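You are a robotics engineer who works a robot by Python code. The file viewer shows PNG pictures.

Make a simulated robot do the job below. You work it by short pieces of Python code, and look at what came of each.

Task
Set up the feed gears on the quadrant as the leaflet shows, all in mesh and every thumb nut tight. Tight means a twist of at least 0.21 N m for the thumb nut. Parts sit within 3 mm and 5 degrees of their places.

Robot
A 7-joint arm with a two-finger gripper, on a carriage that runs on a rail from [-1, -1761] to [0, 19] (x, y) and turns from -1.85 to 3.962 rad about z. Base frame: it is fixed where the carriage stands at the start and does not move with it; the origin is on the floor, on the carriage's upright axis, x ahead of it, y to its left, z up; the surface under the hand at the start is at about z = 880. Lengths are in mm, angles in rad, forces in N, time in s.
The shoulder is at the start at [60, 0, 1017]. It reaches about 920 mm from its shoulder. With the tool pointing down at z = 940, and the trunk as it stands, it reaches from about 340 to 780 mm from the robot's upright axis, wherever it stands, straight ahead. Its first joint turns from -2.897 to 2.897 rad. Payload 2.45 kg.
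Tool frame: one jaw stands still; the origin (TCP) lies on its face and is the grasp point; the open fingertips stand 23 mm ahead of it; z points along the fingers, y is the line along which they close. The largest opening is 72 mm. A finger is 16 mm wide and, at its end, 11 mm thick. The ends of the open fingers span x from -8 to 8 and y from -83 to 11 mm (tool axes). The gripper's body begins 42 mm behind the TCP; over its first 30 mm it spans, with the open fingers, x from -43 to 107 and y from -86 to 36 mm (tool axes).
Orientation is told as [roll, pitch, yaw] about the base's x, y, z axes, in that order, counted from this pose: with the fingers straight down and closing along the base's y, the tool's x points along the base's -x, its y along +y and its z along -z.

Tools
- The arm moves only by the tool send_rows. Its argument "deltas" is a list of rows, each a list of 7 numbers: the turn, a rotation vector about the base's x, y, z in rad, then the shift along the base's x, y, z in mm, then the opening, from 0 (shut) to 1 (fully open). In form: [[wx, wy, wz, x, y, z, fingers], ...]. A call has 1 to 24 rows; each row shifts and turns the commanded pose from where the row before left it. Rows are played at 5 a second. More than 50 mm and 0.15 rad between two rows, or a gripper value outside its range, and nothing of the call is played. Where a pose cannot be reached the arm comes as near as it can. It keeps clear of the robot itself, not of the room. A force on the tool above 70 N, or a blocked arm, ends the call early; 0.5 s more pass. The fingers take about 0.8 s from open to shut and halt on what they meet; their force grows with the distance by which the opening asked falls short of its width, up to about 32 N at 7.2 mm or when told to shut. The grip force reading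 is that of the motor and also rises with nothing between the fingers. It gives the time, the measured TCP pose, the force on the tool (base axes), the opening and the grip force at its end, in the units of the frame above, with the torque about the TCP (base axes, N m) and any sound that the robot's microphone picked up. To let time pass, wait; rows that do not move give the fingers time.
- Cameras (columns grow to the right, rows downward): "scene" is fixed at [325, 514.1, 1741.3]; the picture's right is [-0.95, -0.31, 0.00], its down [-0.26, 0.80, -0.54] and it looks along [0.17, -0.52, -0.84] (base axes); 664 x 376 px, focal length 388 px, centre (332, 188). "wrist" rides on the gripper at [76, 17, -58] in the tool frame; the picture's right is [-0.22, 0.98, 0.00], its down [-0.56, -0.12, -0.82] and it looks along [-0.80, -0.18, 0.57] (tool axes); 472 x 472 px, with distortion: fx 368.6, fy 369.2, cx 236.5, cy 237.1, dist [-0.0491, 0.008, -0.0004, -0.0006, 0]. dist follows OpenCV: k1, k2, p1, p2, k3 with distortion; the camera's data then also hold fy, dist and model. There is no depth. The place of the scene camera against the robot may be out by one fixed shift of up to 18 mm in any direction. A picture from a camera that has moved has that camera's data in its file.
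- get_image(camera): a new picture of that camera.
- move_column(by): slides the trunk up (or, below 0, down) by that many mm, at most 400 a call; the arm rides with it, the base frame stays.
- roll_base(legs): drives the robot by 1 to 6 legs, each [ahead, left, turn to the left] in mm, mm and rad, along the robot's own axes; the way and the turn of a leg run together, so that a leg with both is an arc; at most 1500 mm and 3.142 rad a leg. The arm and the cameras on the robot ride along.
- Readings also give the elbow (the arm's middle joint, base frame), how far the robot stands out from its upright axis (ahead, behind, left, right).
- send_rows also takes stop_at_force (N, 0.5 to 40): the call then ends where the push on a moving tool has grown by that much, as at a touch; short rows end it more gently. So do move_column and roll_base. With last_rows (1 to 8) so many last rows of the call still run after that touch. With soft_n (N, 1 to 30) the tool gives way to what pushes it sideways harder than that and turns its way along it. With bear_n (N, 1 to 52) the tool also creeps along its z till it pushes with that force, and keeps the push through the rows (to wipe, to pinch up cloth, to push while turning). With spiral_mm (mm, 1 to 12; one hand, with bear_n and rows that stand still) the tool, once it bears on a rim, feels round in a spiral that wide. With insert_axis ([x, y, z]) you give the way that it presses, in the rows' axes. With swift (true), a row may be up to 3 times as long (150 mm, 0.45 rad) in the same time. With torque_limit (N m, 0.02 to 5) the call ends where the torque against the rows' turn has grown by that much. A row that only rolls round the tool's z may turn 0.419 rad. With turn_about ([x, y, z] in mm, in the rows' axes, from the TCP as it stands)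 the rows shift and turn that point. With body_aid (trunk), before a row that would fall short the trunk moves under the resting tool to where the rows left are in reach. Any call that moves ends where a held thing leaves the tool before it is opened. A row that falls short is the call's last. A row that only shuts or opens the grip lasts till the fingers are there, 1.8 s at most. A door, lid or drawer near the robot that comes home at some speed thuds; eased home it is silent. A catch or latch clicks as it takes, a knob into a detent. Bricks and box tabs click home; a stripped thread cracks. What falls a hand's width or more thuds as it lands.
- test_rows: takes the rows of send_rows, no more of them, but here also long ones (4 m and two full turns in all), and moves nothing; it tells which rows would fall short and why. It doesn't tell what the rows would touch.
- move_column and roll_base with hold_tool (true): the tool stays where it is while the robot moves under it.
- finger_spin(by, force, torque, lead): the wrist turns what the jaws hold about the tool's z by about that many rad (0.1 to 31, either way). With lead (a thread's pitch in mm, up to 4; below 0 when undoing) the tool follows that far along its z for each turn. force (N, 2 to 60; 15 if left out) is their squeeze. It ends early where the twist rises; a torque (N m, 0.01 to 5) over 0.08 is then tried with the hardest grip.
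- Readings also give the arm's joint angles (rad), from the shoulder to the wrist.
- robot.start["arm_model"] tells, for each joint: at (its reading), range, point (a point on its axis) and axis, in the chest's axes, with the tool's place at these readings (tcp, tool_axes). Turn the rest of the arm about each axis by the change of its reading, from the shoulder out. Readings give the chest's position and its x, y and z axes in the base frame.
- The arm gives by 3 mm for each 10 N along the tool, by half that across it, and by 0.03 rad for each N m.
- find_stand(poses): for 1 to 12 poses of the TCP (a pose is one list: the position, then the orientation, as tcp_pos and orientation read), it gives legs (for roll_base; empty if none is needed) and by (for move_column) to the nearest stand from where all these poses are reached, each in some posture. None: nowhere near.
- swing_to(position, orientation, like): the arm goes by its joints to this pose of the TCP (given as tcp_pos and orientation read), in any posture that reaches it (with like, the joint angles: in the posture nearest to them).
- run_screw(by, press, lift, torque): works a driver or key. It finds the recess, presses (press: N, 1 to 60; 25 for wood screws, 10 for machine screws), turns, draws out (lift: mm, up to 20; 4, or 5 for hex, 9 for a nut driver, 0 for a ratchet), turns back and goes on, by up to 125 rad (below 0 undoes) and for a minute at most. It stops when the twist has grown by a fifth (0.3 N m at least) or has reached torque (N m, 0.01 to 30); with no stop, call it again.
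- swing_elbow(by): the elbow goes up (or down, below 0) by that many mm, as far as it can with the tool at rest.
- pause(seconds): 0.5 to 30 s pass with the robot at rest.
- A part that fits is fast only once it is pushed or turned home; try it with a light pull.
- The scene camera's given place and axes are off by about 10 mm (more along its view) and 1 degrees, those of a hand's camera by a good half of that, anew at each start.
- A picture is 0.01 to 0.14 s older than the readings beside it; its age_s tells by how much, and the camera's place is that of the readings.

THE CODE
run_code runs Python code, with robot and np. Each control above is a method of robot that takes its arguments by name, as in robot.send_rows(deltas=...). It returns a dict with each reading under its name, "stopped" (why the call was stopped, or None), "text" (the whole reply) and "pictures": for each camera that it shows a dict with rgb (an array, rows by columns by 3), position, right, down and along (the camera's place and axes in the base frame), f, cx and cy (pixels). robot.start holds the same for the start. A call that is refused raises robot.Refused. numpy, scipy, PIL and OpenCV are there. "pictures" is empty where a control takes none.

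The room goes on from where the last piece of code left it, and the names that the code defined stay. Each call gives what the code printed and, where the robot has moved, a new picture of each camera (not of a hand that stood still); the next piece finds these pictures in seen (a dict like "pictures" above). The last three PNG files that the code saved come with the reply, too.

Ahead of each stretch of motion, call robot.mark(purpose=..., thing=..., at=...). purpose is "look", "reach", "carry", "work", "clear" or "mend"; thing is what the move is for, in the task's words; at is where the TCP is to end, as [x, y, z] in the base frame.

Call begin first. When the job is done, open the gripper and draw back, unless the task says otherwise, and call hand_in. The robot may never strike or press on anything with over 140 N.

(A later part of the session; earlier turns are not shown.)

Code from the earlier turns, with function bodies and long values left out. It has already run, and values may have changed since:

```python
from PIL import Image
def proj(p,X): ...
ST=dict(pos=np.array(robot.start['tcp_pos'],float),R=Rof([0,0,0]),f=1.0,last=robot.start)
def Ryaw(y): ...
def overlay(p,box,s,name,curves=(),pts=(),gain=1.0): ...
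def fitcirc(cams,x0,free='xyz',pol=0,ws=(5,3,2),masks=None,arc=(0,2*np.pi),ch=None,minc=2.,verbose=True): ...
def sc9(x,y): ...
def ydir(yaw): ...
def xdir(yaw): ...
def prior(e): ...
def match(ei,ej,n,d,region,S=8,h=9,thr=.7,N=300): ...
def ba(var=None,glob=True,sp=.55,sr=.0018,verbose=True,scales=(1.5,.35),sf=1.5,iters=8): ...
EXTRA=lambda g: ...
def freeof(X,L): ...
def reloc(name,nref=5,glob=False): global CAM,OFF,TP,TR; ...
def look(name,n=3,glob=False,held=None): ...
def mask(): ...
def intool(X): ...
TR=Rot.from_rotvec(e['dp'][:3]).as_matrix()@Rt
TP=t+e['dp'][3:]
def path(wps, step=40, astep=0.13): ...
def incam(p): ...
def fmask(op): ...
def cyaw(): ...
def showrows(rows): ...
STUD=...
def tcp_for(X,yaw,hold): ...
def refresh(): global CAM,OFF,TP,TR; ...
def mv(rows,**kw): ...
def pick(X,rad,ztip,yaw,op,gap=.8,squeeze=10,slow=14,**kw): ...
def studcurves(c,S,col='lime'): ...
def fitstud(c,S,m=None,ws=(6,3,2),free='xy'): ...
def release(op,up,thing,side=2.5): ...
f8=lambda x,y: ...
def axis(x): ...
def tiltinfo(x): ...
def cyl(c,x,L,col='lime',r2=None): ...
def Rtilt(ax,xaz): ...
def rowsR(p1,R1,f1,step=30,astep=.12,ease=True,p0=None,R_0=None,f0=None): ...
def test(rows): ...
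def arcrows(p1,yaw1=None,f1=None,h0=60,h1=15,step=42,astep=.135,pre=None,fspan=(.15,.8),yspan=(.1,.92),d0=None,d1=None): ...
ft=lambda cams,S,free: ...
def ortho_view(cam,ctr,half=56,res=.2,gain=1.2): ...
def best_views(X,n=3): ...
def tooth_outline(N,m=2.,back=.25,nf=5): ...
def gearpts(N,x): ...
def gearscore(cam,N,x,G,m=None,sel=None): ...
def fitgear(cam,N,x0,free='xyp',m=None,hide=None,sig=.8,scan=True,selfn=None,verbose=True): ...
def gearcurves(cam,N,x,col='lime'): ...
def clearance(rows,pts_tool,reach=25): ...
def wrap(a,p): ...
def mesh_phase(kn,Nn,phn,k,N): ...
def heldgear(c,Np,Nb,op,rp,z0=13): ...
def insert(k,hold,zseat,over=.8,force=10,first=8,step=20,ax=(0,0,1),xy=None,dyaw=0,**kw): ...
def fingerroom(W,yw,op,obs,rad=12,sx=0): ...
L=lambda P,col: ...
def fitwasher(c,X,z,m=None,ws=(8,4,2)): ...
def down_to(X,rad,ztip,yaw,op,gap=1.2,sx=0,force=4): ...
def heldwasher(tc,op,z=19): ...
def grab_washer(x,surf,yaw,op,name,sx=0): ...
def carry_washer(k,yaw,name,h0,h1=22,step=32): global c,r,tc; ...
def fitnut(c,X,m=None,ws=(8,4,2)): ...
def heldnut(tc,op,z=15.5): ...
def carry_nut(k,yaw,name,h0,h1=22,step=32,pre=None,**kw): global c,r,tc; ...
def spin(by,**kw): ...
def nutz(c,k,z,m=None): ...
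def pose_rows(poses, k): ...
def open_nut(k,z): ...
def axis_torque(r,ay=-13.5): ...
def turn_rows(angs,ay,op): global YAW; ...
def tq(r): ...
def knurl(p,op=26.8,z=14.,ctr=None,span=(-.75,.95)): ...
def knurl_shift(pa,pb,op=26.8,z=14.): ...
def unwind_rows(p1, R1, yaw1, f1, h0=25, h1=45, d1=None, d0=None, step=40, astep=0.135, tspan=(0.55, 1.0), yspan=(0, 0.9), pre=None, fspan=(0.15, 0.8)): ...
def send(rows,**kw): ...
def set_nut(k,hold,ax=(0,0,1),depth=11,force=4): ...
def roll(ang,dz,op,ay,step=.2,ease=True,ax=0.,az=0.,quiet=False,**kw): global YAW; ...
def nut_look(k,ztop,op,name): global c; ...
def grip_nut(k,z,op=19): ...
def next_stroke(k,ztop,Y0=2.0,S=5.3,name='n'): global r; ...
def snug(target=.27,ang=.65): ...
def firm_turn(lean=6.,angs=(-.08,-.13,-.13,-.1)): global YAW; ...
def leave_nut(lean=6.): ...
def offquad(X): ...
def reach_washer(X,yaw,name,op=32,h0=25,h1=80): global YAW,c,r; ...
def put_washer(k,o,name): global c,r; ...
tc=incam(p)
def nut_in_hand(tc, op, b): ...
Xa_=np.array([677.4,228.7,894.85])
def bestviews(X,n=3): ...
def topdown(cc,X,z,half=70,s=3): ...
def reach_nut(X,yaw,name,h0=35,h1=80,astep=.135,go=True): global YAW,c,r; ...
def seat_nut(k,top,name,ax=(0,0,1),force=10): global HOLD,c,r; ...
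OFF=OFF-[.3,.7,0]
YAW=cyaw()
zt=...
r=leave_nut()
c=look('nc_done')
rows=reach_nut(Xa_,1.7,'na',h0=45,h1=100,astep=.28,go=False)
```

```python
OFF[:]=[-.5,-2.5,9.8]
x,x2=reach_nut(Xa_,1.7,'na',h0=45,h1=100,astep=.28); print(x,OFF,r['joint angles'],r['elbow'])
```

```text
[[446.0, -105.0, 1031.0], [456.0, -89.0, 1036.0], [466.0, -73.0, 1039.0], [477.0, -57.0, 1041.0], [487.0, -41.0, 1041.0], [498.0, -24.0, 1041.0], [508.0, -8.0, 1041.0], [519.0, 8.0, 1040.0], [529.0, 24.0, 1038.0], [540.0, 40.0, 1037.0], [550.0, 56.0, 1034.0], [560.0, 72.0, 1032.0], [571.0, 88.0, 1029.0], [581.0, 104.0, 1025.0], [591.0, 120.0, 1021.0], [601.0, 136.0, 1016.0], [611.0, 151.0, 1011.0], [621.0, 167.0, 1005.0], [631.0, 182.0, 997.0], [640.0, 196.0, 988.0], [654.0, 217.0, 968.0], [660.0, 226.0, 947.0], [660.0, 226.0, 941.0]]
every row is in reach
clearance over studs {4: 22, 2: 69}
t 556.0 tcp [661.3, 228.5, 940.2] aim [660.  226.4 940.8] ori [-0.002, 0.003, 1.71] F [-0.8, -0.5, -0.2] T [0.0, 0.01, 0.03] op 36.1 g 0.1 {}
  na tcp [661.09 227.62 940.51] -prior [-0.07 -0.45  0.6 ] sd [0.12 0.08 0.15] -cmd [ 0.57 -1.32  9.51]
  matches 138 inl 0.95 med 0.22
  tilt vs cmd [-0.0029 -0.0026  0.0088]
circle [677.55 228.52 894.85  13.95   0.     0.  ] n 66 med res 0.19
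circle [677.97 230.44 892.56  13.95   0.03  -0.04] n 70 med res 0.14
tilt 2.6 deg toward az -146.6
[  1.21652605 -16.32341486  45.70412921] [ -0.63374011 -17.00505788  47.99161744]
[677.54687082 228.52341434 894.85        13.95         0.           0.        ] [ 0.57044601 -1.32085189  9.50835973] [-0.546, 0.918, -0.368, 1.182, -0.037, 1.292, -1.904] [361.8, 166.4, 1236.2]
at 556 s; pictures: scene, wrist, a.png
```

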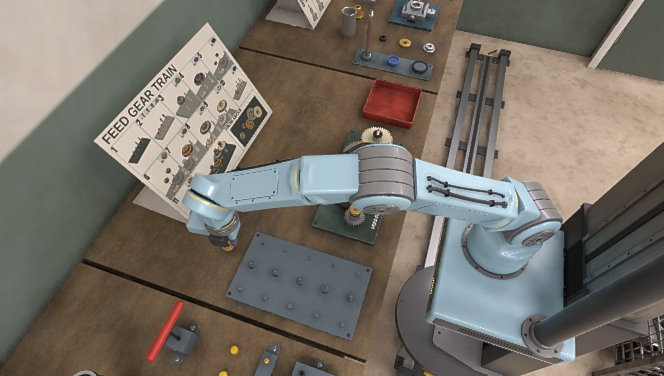

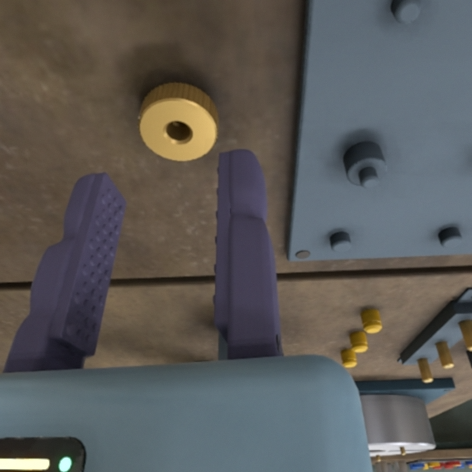

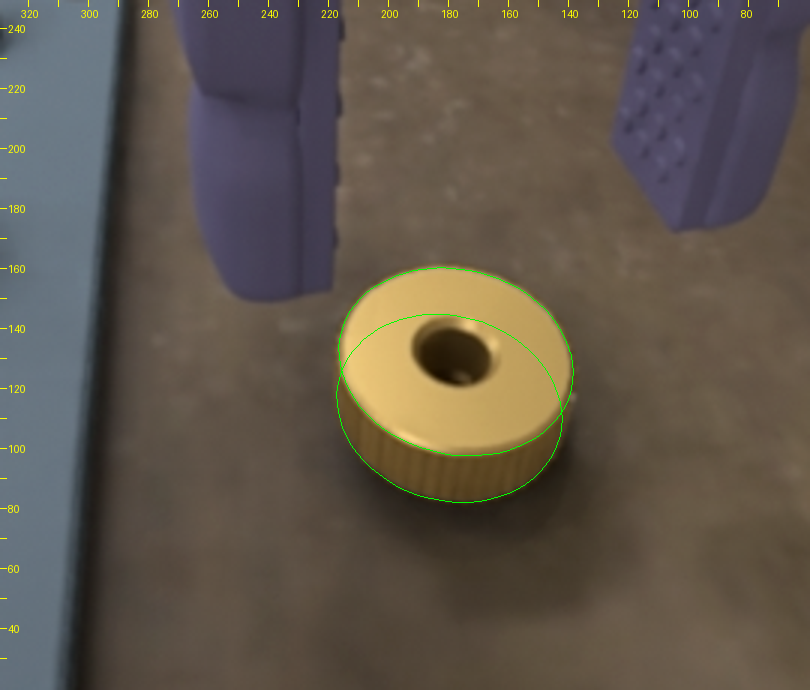

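```python
r=down_to(x,14.2,887.0,1.7,35.5,gap=.8)
assert not r['stopped']
r=mv([[0,0,0,0,0,0,19/72]]); assert 26<r['opening']<28
a,b=carry_nut(5,1.7,'na_h',h0=170,h1=40,step=42); YAW=1.7
q,hole=nut_in_hand(tc,r['opening'],b); print(OFF)
w=fitcirc([c],[*STUD[5][:2],STUD[5][2]-14.9,13],'xy',pol=-1,ws=(4,2)); print(w[:2]-STUD[5][:2])
u,v=proj(c,STUD[5][None])[0]; overlay(c,(u-22,v-45,u+22,v+15),16,'b.png',studcurves(c,STUD[5])[:1],gain=1.0)
```

```text
t 557.9 tcp [662.6, 226.7, 910.1] aim [662.7 226.6 910. ] ori [-0.004, -0.004, 1.703] F [0.9, -0.2, 0.3] T [0.01, -0.02, 0.03] op 36.1 g 0.1 {}
t 559.1 tcp [662.7, 226.7, 910.3] aim [662.7 226.6 910. ] ori [-0.004, -0.004, 1.703] F [1.1, -0.5, -0.5] T [-0.05, 0.0, -0.01] op 26.9 g 32.0 {}
[[663.0, 227.0, 920.0], [661.0, 224.0, 942.0], [651.0, 210.0, 977.0], [635.0, 185.0, 1003.0], [616.0, 156.0, 1022.0], [595.0, 125.0, 1036.0], [574.0, 94.0, 1046.0], [552.0, 61.0, 1053.0], [530.0, 29.0, 1058.0], [508.0, -4.0, 1061.0], [486.0, -37.0, 1062.0], [464.0, -70.0, 1062.0], [442.0, -103.0, 1058.0], [420.0, -135.0, 1051.0], [409.0, -152.0, 1042.0], [408.0, -154.0, 1037.0]]
every row is in reach
clearance over studs {4: 47, 5: 15}
t 562.8 tcp [408.5, -153.2, 1036.6] aim [ 407.9 -153.8 1037. ] ori [-0.004, -0.004, 1.703] F [0.1, 0.8, -0.4] T [-0.03, 0.0, 0.0] op 26.9 g 31.7 {}
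[-0.093, 0.227, -0.586, 2.121, -0.086, 0.977, -2.562]
  na_h tcp [ 408.21 -153.   1036.24] -prior [ 0.21  0.43 -0.28] sd [0.16 0.09 0.11] -cmd [ 0.89 -0.53  8.74]
  matches 424 inl 0.9 med 0.22
  tilt vs cmd [ 0.0039 -0.0028  0.0014]
circle [ -1.15 -13.35  15.5   13.95   0.     0.  ] n 50 med res 0.7
circle [ -3.05 -14.46  17.16  13.95   0.     0.  ] n 41 med res 0.07
circle [ -2.91 -14.36  17.04  13.95   0.     0.  ] n 43 med res 0.08
tilt 0.3 deg toward az -44.6
centre by rim [ -0.72 -13.45  15.03] by bore [  0.   -13.24  15.43]
[ 0.88819672 -0.53272065  8.7354958 ]
circle [ 420.94 -152.37  976.1    13.      0.      0.  ] n 47 med res 0.14
[-0.80736579 -0.42220257]
at 563 s; pictures: scene, wrist, a.png, b.png
```

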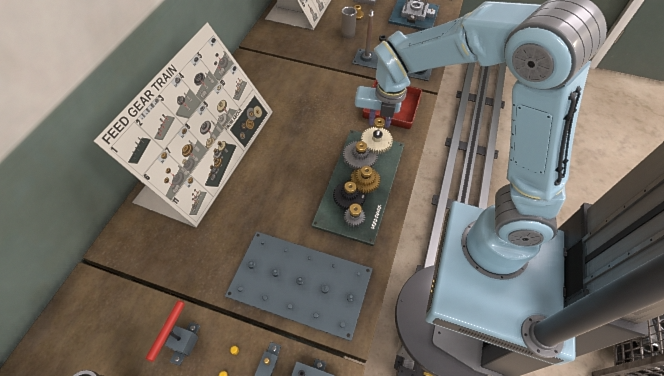

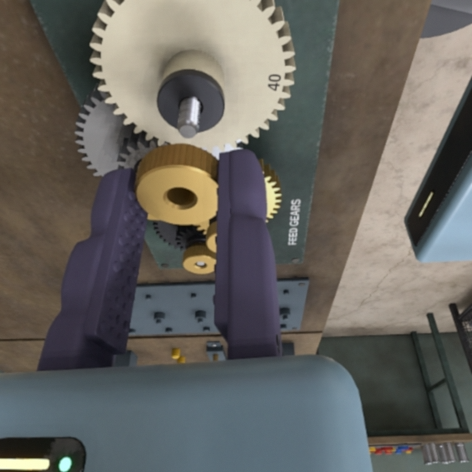

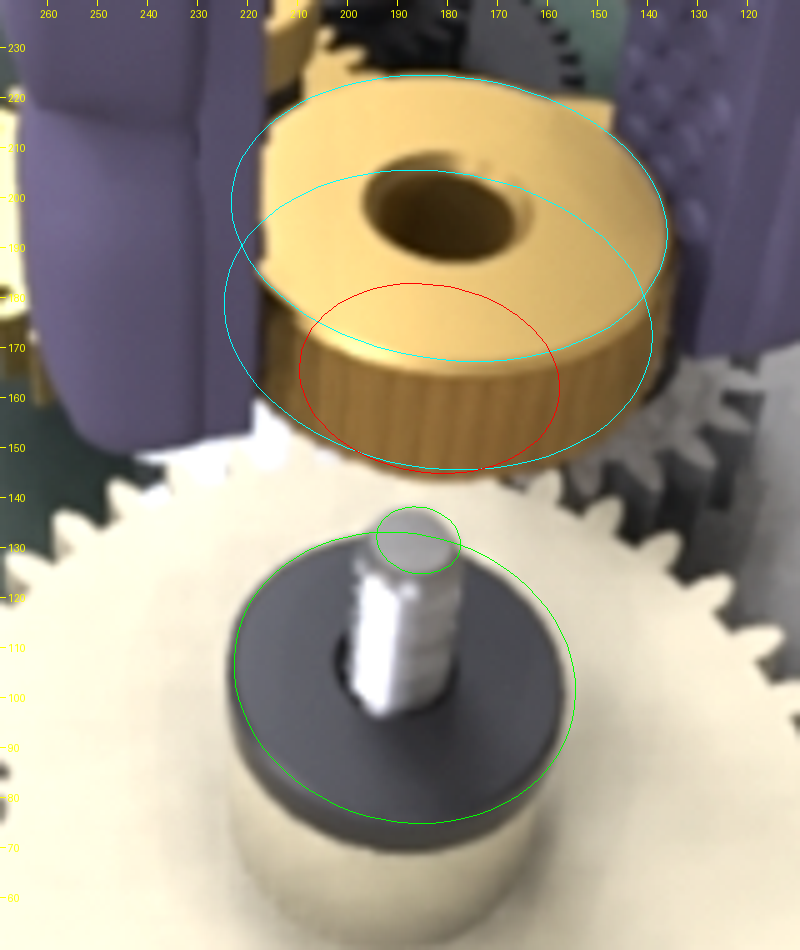

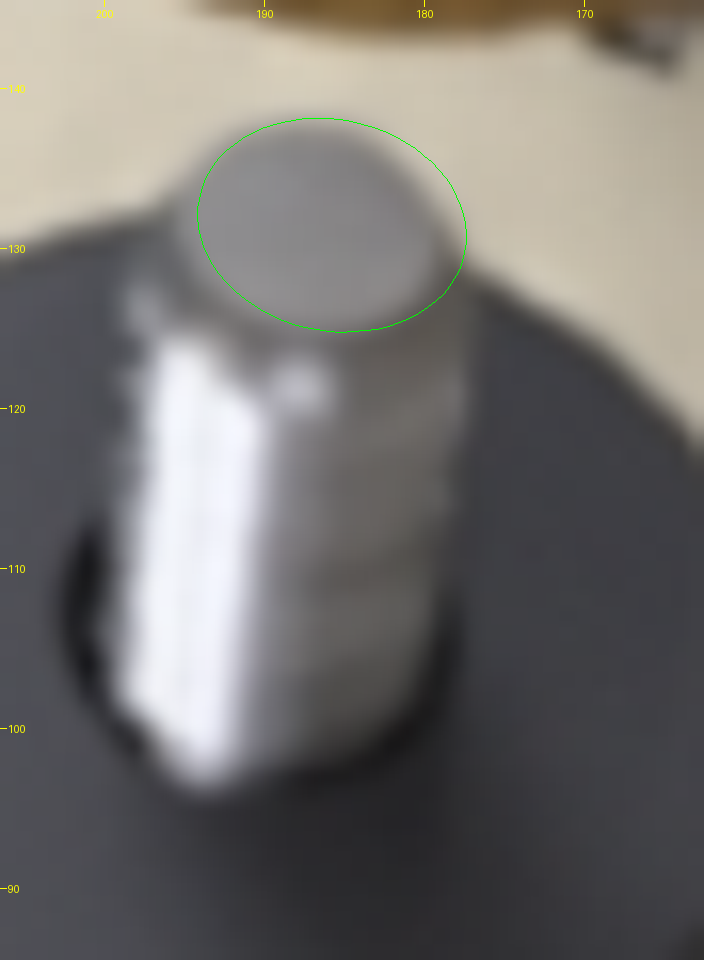

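```python
STUD[5]=STUD[5]+[-.5,-.1,0]
TOP=np.array([-.9,-13.45,15.2]); e=seat_nut(5,TOP,'na_t')
```

```text
corr [-0.18 -1.7   0.  ] rot [-0.0039  0.0028  0.    ] gap 14.6
STOPPED: stopped in row 9: the force on the tool changed by as much as was asked; the commanded pose now lies on the row's line, as far along as the tool got
t 565.1 tcp [407.0, -154.5, 1013.2] aim [ 407.  -154.5 1013.2] ori [0.004, -0.001, 1.705] F [1.6, 0.8, 0.4] T [0.03, -0.06, 0.01] op 26.9 g 32.1 {}
  na_t tcp [ 408.22 -153.43 1012.23] -prior [ 1.39  0.85 -0.96] sd [0.09 0.06 0.07] -cmd [2.11 0.54 7.77]
  matches 513 inl 0.9 med 0.19
  tilt vs cmd [0.0045 0.0016 0.0028]
bottom against tip [ 0.05  1.3  -9.42]
at 565 s; pictures: scene, wrist, a.png
```

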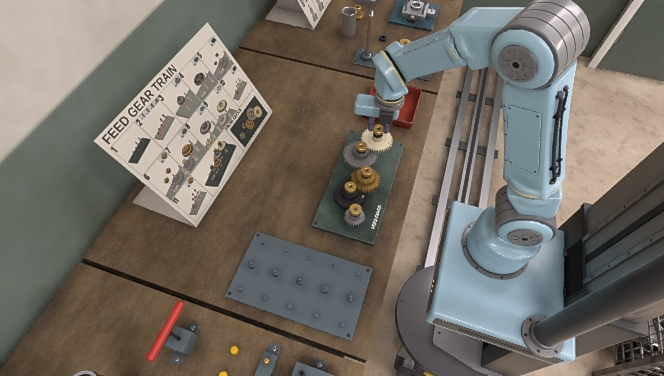

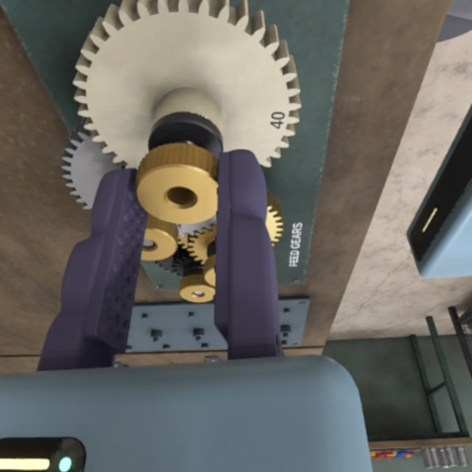

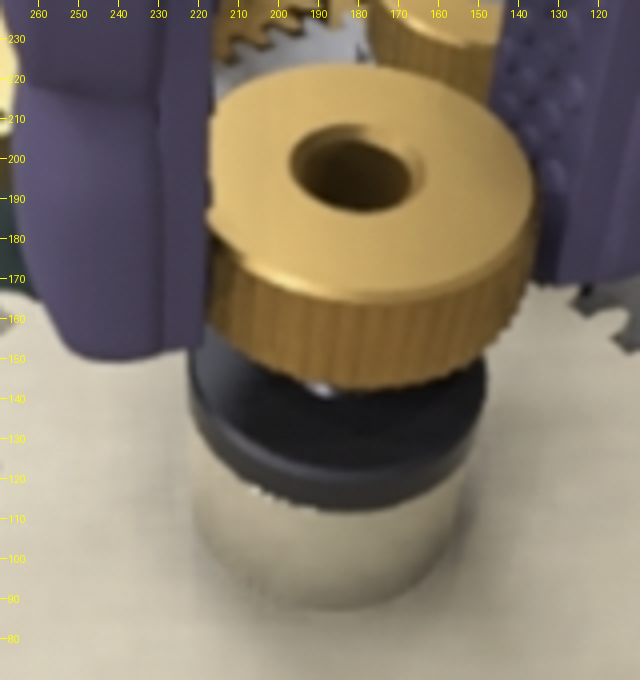

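```python
robot.mark(purpose='work',thing='thumb nut',at=(ST['pos']+OFF-[0,0,5]).tolist())
YAW=cyaw(); zt=(TP+TR@TOP)[2]; print(YAW,zt-STUD[5][2])
r=roll(-4.9,-.9,19,-13.4,ax=-.3,az=24,step=.22,swift=True,torque_limit=.2); zt-=1.0; print(r['elbow'])
if not r['stopped'] and r['elbow'][2]>1110:
    zt=next_stroke(5,zt,Y0=1.7,S=5.2,name='na1'); print(zt-STUD[5][2],OFF,r['elbow'])
```

```text
1.7000057299915312 5.977642002824155
t 570.2 yaw -3.20 tcp [420.5, -164.8, 1012.2] aim [ 420.8 -164.8 1011.3] F [1.5, 4.5, -3.6] Tz 0.0 axis torque 0.017 op 26.9 g 31.8 j7 1.089
[382.7, 155.9, 1210.7]
t 571.8 tcp [419.3, -172.2, 1010.6] aim [ 420.2 -170.  1011.4] ori [0.001, 0.004, 3.081] F [1.2, -0.2, 1.0] T [0.01, 0.03, 0.02] op 35.5 g 0.1 {}
t 575.7 yaw 1.70 tcp [400.8, -157.0, 1011.8] aim [ 403.4 -154.4 1011.4] F [-0.2, 0.7, -0.7] Tz 0.02 axis torque 0.007 op 35.5 g 0.1 j7 -2.566
  na1 tcp [ 402.01 -155.89 1011.11] -prior [ 1.24  0.78 -0.64] sd [0.09 0.06 0.07] -cmd [ 0.68 -0.99  7.45]
  matches 508 inl 0.87 med 0.18
   nut top above tip 5.26 in tool [ -1.4 -19.6  14.9]
t 576.3 tcp [408.6, -154.4, 1012.7] aim [ 407.9 -153.8 1011.8] ori [0.001, 0.003, 1.701] F [2.6, -0.4, 0.5] T [0.0, -0.05, -0.02] op 27.2 g 27.0 {}
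t 581.5 yaw -3.50 tcp [416.7, -163.9, 1011.6] aim [ 416.5 -164.7 1010.8] F [3.4, 1.3, 0.0] Tz -0.03 axis torque 0.007 op 27.2 g 26.7 j7 1.302
4.225641249190403 [ 1.53736396 -0.07327384  7.54324557] [394.2, 159.0, 1190.3]
at 581 s; pictures: scene, wrist
```

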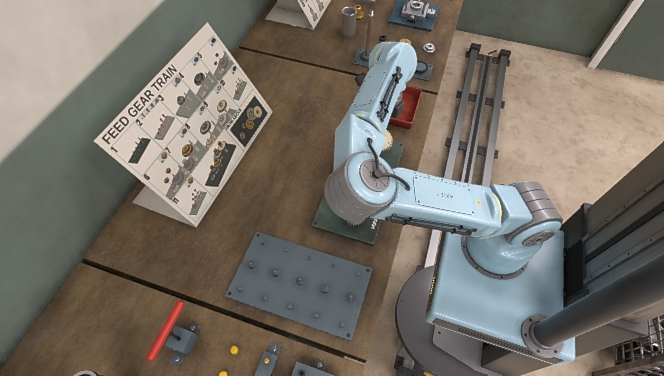

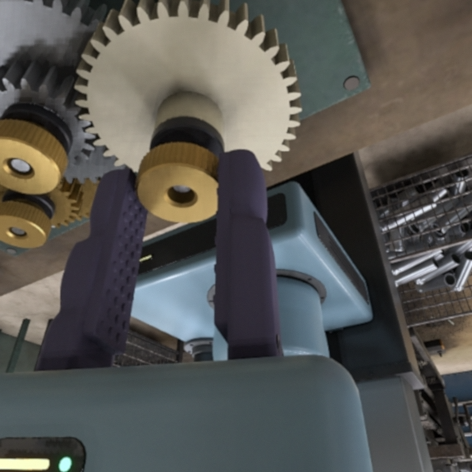

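```python
OFF[:2]=[.7,-.8]
for i in range(4):
    zt=next_stroke(5,zt,Y0=1.7,S=5.2,name='na%d'%(i+2)); print(zt-STUD[5][2],OFF,r['elbow'])
    if r['stopped']: break
```

```text
t 582.6 tcp [415.2, -168.5, 1011.5] aim [ 415.  -168.9 1010.7] ori [0.002, 0.0, 2.789] F [-0.4, 0.8, 0.4] T [0.01, 0.03, -0.04] op 36.0 g 0.1 {}
t 586.6 yaw 1.70 tcp [402.3, -154.6, 1013.2] aim [ 403.4 -154.4 1010.7] F [0.3, 0.1, 0.1] Tz 0.03 axis torque 0.029 op 36.0 g 0.1 j7 -2.573
  na2 tcp [ 403.99 -154.17 1011.6 ] -prior [ 0.7   0.28 -0.85] sd [0.08 0.05 0.06] -cmd [ 1.24 -0.6   8.44]
  matches 648 inl 0.88 med 0.18
   nut top above tip 4.21 in tool [  0.1 -17.4  16.4]
t 587.2 tcp [408.4, -153.6, 1011.6] aim [ 407.9 -153.8 1010.7] ori [-0.002, -0.002, 1.705] F [-2.0, 1.9, 1.3] T [-0.04, -0.04, 0.08] op 26.7 g 25.3 {}
t 592.4 yaw -3.50 tcp [418.0, -165.9, 1010.9] aim [ 416.5 -164.7 1009.7] F [1.9, 1.3, 3.6] Tz 0.0 axis torque 0.018 op 26.7 g 31.3 j7 1.29
3.174181113051077 [ 0.91702839 -0.72043954  8.17028462] [394.1, 162.4, 1188.0]
t 593.8 tcp [414.5, -169.2, 1009.3] aim [ 414.9 -168.9 1009.6] ori [-0.003, -0.001, 2.785] F [0.1, 0.0, 0.1] T [-0.02, -0.01, -0.02] op 36.0 g 0.0 {}
t 597.8 yaw 1.70 tcp [403.6, -155.2, 1010.3] aim [ 403.4 -154.4 1009.6] F [0.6, 0.7, 0.5] Tz 0.03 axis torque 0.019 op 36.0 g 0.0 j7 -2.566
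  na3 tcp [ 403.77 -153.76 1009.41] -prior [ 0.21  0.67 -0.01] sd [0.08 0.05 0.06] -cmd [ 1.3  -0.13  7.94]
  matches 593 inl 0.87 med 0.18
   nut top above tip 3.20 in tool [  0.7 -17.6  15.2]
t 598.5 tcp [408.6, -154.4, 1010.3] aim [ 407.8 -153.8 1009.7] ori [0.002, 0.0, 1.707] F [0.5, -0.4, 0.0] T [0.02, 0.04, 0.01] op 26.8 g 26.5 {}
t 603.7 yaw -3.50 tcp [417.0, -165.2, 1009.2] aim [ 416.5 -164.7 1008.7] F [2.2, 2.2, 1.0] Tz -0.01 axis torque 0.007 op 26.8 g 26.4 j7 1.283
2.1674299701836617 [ 1.07084954 -0.4831451   8.01031487] [396.7, 162.3, 1182.0]
t 605.2 tcp [414.7, -170.3, 1009.2] aim [ 414.9 -168.9 1008.7] ori [-0.006, -0.001, 2.788] F [1.0, -0.1, 0.3] T [0.05, -0.01, 0.04] op 35.4 g 0.1 {}
t 609.3 yaw 1.70 tcp [402.4, -155.2, 1010.4] aim [ 403.4 -154.4 1008.7] F [1.0, -0.1, 0.7] Tz 0.04 axis torque 0.044 op 35.4 g 0.0 j7 -2.583
  na4 tcp [ 403.31 -154.67 1009.03] -prior [ 0.74  1.16 -1.07] sd [0.08 0.05 0.06] -cmd [ 1.03 -0.78  8.37]
  matches 606 inl 0.87 med 0.17
   nut top above tip 2.12 in tool [ -0.1 -18.1  15.9]
t 609.9 tcp [408.8, -154.8, 1010.6] aim [ 407.8 -153.8 1008.6] ori [-0.001, 0.0, 1.706] F [1.7, 0.2, 0.1] T [-0.03, 0.0, 0.0] op 26.7 g 27.2 {}
STOPPED: stopped in row 23: the torque grew by the amount asked; the commanded pose is now the measured one
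t 615.8 yaw -3.27 tcp [419.7, -164.6, 1008.2] aim [ 419.5 -165.5 1007.7] F [1.4, 0.2, 0.2] Tz -0.08 axis torque -0.062 op 26.7 g 26.6 j7 1.133
1.1336914173215291 [ 1.05348503 -0.60024265  8.26102177] [390.8, 156.8, 1201.4]
at 616 s; pictures: scene, wrist
```

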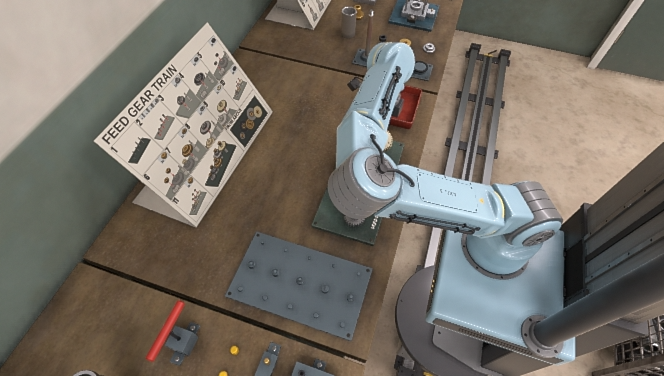

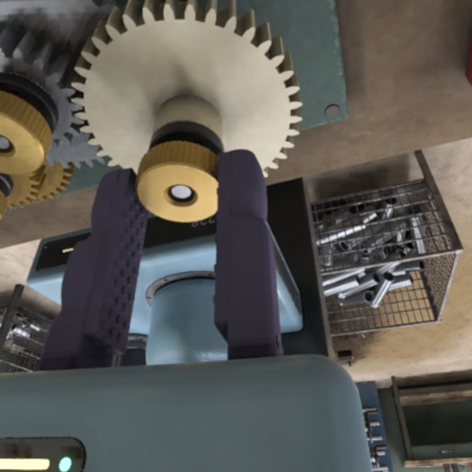

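```python
r=snug(ang=.44); print(r['elbow'])
if r['elbow'][2]>1120:
    r=firm_turn(); print(YAW, r['joint angles'],r['elbow'])
```

```text
baseline -0.07 -0.061
t 618.1 yaw -3.71 tcp [415.0, -163.5, 1009.3] aim [ 414.  -163.5 1007.7] F [-0.6, -0.2, -0.2] Tz 0.23 axis torque 0.225 op 26.7 g 26.2 j7 1.433
centres [ -0.01 -12.59] [  0.46 -12.71] amp [0.013 0.014] knurl shift in hand 0.019 hand turned 0.431 nut turned (mod .131) 0.057
[400.3, 162.6, 1172.5]
t 619.6 tcp [411.7, -159.7, 1008.2] aim [ 414.9 -156.2 1007.7] ori [0.013, -0.002, 2.145] F [-13.4, -13.1, 0.6] T [-0.34, 0.3, 0.23] op 26.7 g 26.5 {}
   axis torque 0.282 force in tool [ 3.9 18.3 -0.6]
centres [  0.46 -12.75] [ -2.27 -12.76] amp [0.013 0.017] knurl shift in hand 0.052 hand turned 0.445 nut turned (mod .131) -0.027
-4.147185307179585 [-0.525, 1.306, -1.895, 2.138, 0.459, 2.073, 1.756] [413.8, 163.8, 1136.0]
at 620 s; pictures: scene, wrist
```

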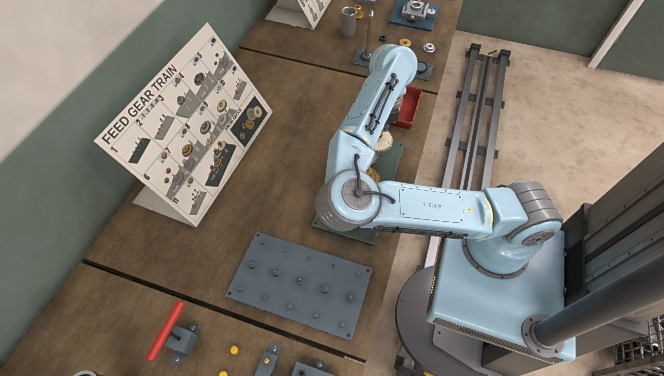

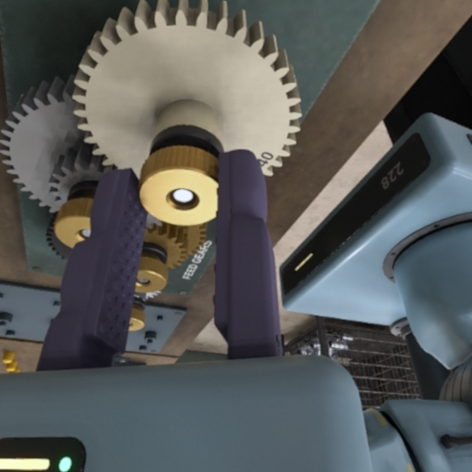

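```python
END=np.array([500.,-75.,1115.])
robot.mark(purpose='clear',thing='thumb nut',at=END.tolist()); d=ydir(YAW)
head=[[0,0,0,*(d*6.),26/72],[0,0,0,*(d*2),36/72],[0,0,0,*(d*2.5),36/72],[0,0,0,0,0,8,36/72],[0,0,0,0,0,18,36/72]]
keep=dict(pos=ST['pos'].copy(),f=ST['f'])
ST['pos']=ST['pos']+np.array(head)[:,3:6].sum(0); ST['f']=36/72
tail=unwind_rows(END-OFF,Ryaw(-3.14),-3.14,1.,h0=40,h1=15,d1=[-.6,-.5,-.6],step=30,astep=.135,yspan=(.05,.95))
ST.update(keep); rows=head+tail; showrows(rows); assert len(rows)<=24 and test(rows)
print(clearance(rows,[[0,6,23],[0,-45,23],[95,17,-42]],reach=20))
r=mv(rows); YAW=-3.14; print(r['elbow'])
c=look('final')
for k in STUD:
    try: nutz(c,k,STUD[k][2]+1,fmask(72))
    except Exception as e: print(k,e)
overlay(c,(0,0,472,250),2,'a.png',gain=1.15)
```

```text
[[410.0, -159.0, 1008.0], [408.0, -160.0, 1008.0], [406.0, -162.0, 1008.0], [406.0, -162.0, 1016.0], [406.0, -162.0, 1034.0], [409.0, -159.0, 1046.0], [417.0, -151.0, 1060.0], [428.0, -141.0, 1070.0], [440.0, -130.0, 1079.0], [452.0, -119.0, 1087.0], [464.0, -108.0, 1095.0], [477.0, -96.0, 1102.0], [489.0, -85.0, 1108.0], [497.0, -77.0, 1113.0], [500.0, -75.0, 1115.0]]
every row is in reach
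clearance over studs {5: -6, 4: 62}
-6
t 622.8 tcp [501.7, -73.8, 1115.7] aim [ 500.  -75. 1115.] ori [0.003, -0.002, -3.141] F [1.4, -0.2, 0.0] T [0.02, 0.02, -0.04] op 70.8 g 0.0 {}
[323.9, 198.8, 1256.3]
  final tcp [ 500.7   -74.78 1115.68] -prior [-0.67 -0.32 -0.28] sd [0.39 0.38 0.42] -cmd [ 1.73 -0.42  8.97]
  matches 31 inl 0.65 med 0.5
  tilt vs cmd [-0.0045  0.0027  0.0013]
circle [414.1   66.65 950.24  13.95   0.     0.  ] n 72 med res 0.1
circle [411.8   68.86 947.13  13.95   0.01   0.01] n 72 med res 0.07
top above tip 1.24 tilt 0.8 deg toward az -56.8 in tool [ -85.75 -142.41  165.04]
circle [444.1   10.3  950.1   13.95   0.     0.  ] n 72 med res 0.17
circle [442.54  11.46 947.6   13.95   0.02   0.  ] n 72 med res 0.13
top above tip 1.1 tilt 0.9 deg toward az -79.2 in tool [-55.91 -85.98 165.34]
circle [417.9  -39.15 964.32  13.95   0.     0.  ] n 72 med res 0.33
circle [412.81 -37.35 957.84  13.95   0.     0.02] n 70 med res 0.11
top above tip 1.32 tilt 1.3 deg toward az -7.1 in tool [-82.28 -36.54 151.42]
circle [449.41 -99.37 978.26  13.95   0.     0.  ] n 64 med res 0.64
circle [445.43 -99.38 971.21  13.95  -0.02  -0.03] n 65 med res 0.11
top above tip 1.26 tilt 2.2 deg toward az 143.6 in tool [-50.98  23.83 137.67]
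circle [ 421.25 -152.05  991.93   13.95    0.      0.  ] n 72 med res 0.5
circle [ 415.74 -154.13  985.71   13.95   -0.01    0.02] n 72 med res 0.09
top above tip 0.93 tilt 1.0 deg toward az 32.8 in tool [-79.33  76.49 124.31]
at 623 s; pictures: scene, wrist, a.png
```

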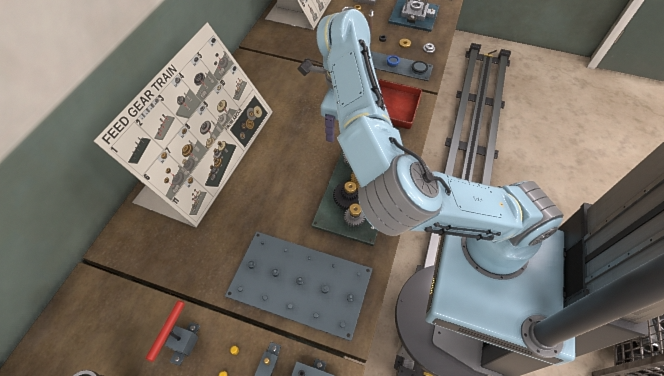

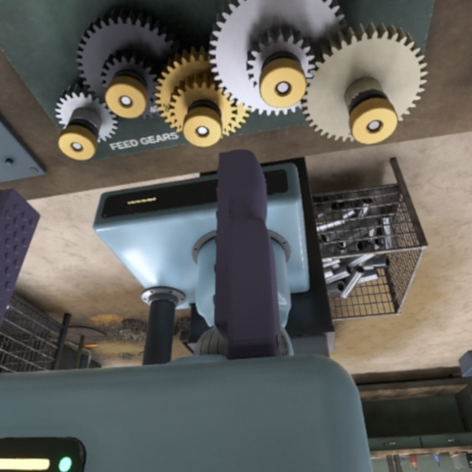

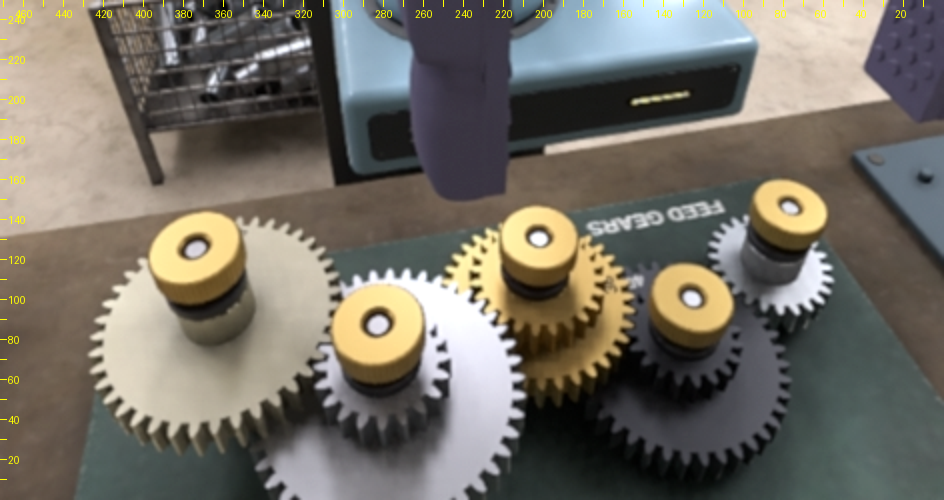

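```python
s0=robot.start['pictures']['scene']['rgb']; s1=robot.get_image(camera='scene')['pictures']['scene']['rgb']
Image.fromarray(np.vstack([s0,s1])).resize((996,1128),Image.BICUBIC).save('b.png')
overlay(c,(45,0,255,170),5,'a.png',gain=1.6); overlay(c,(190,0,440,160),4,'c.png',gain=1.0)
```

```text
at 623 s; pictures: b.png, a.png, c.png
```

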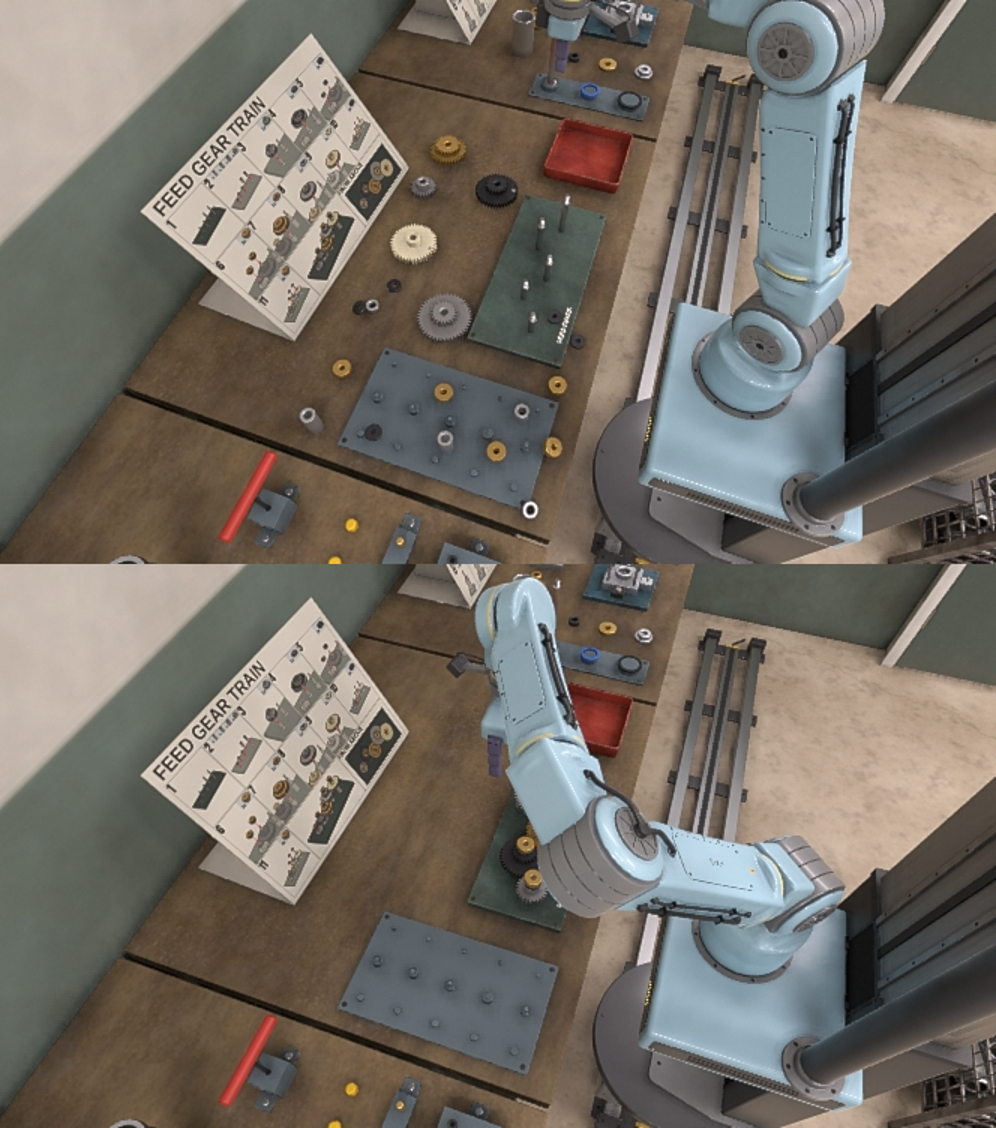

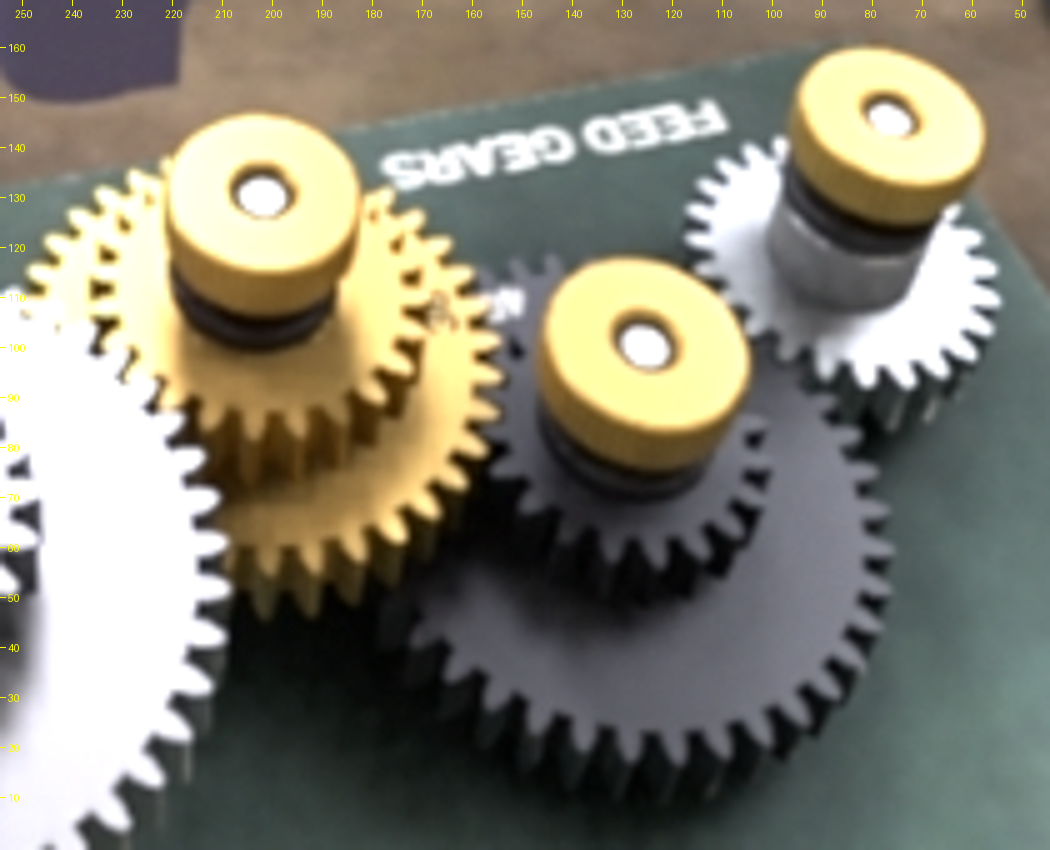

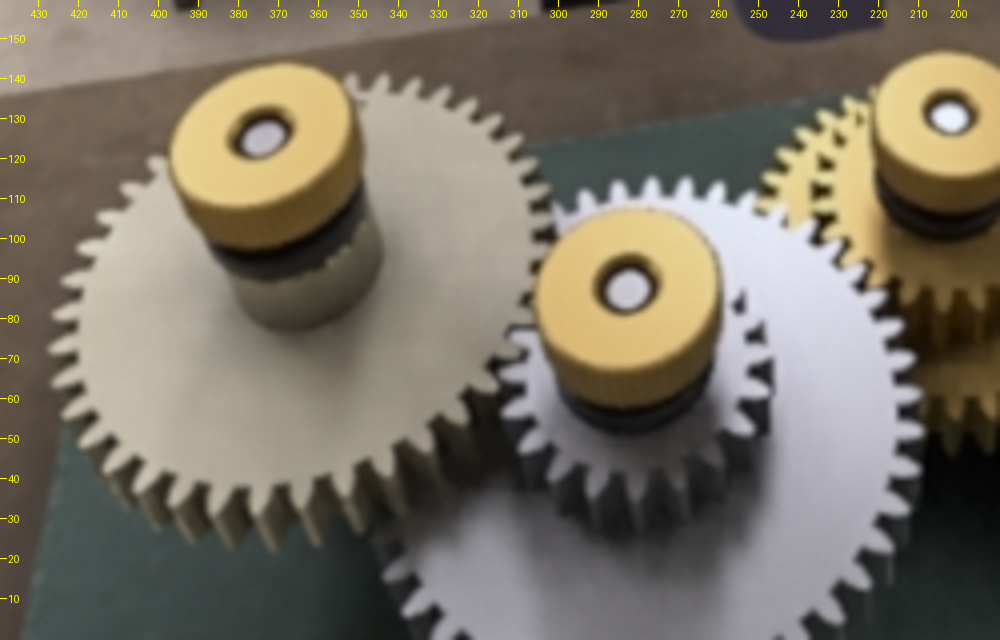

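Request:
hand_in()

```text
Handed in.
```

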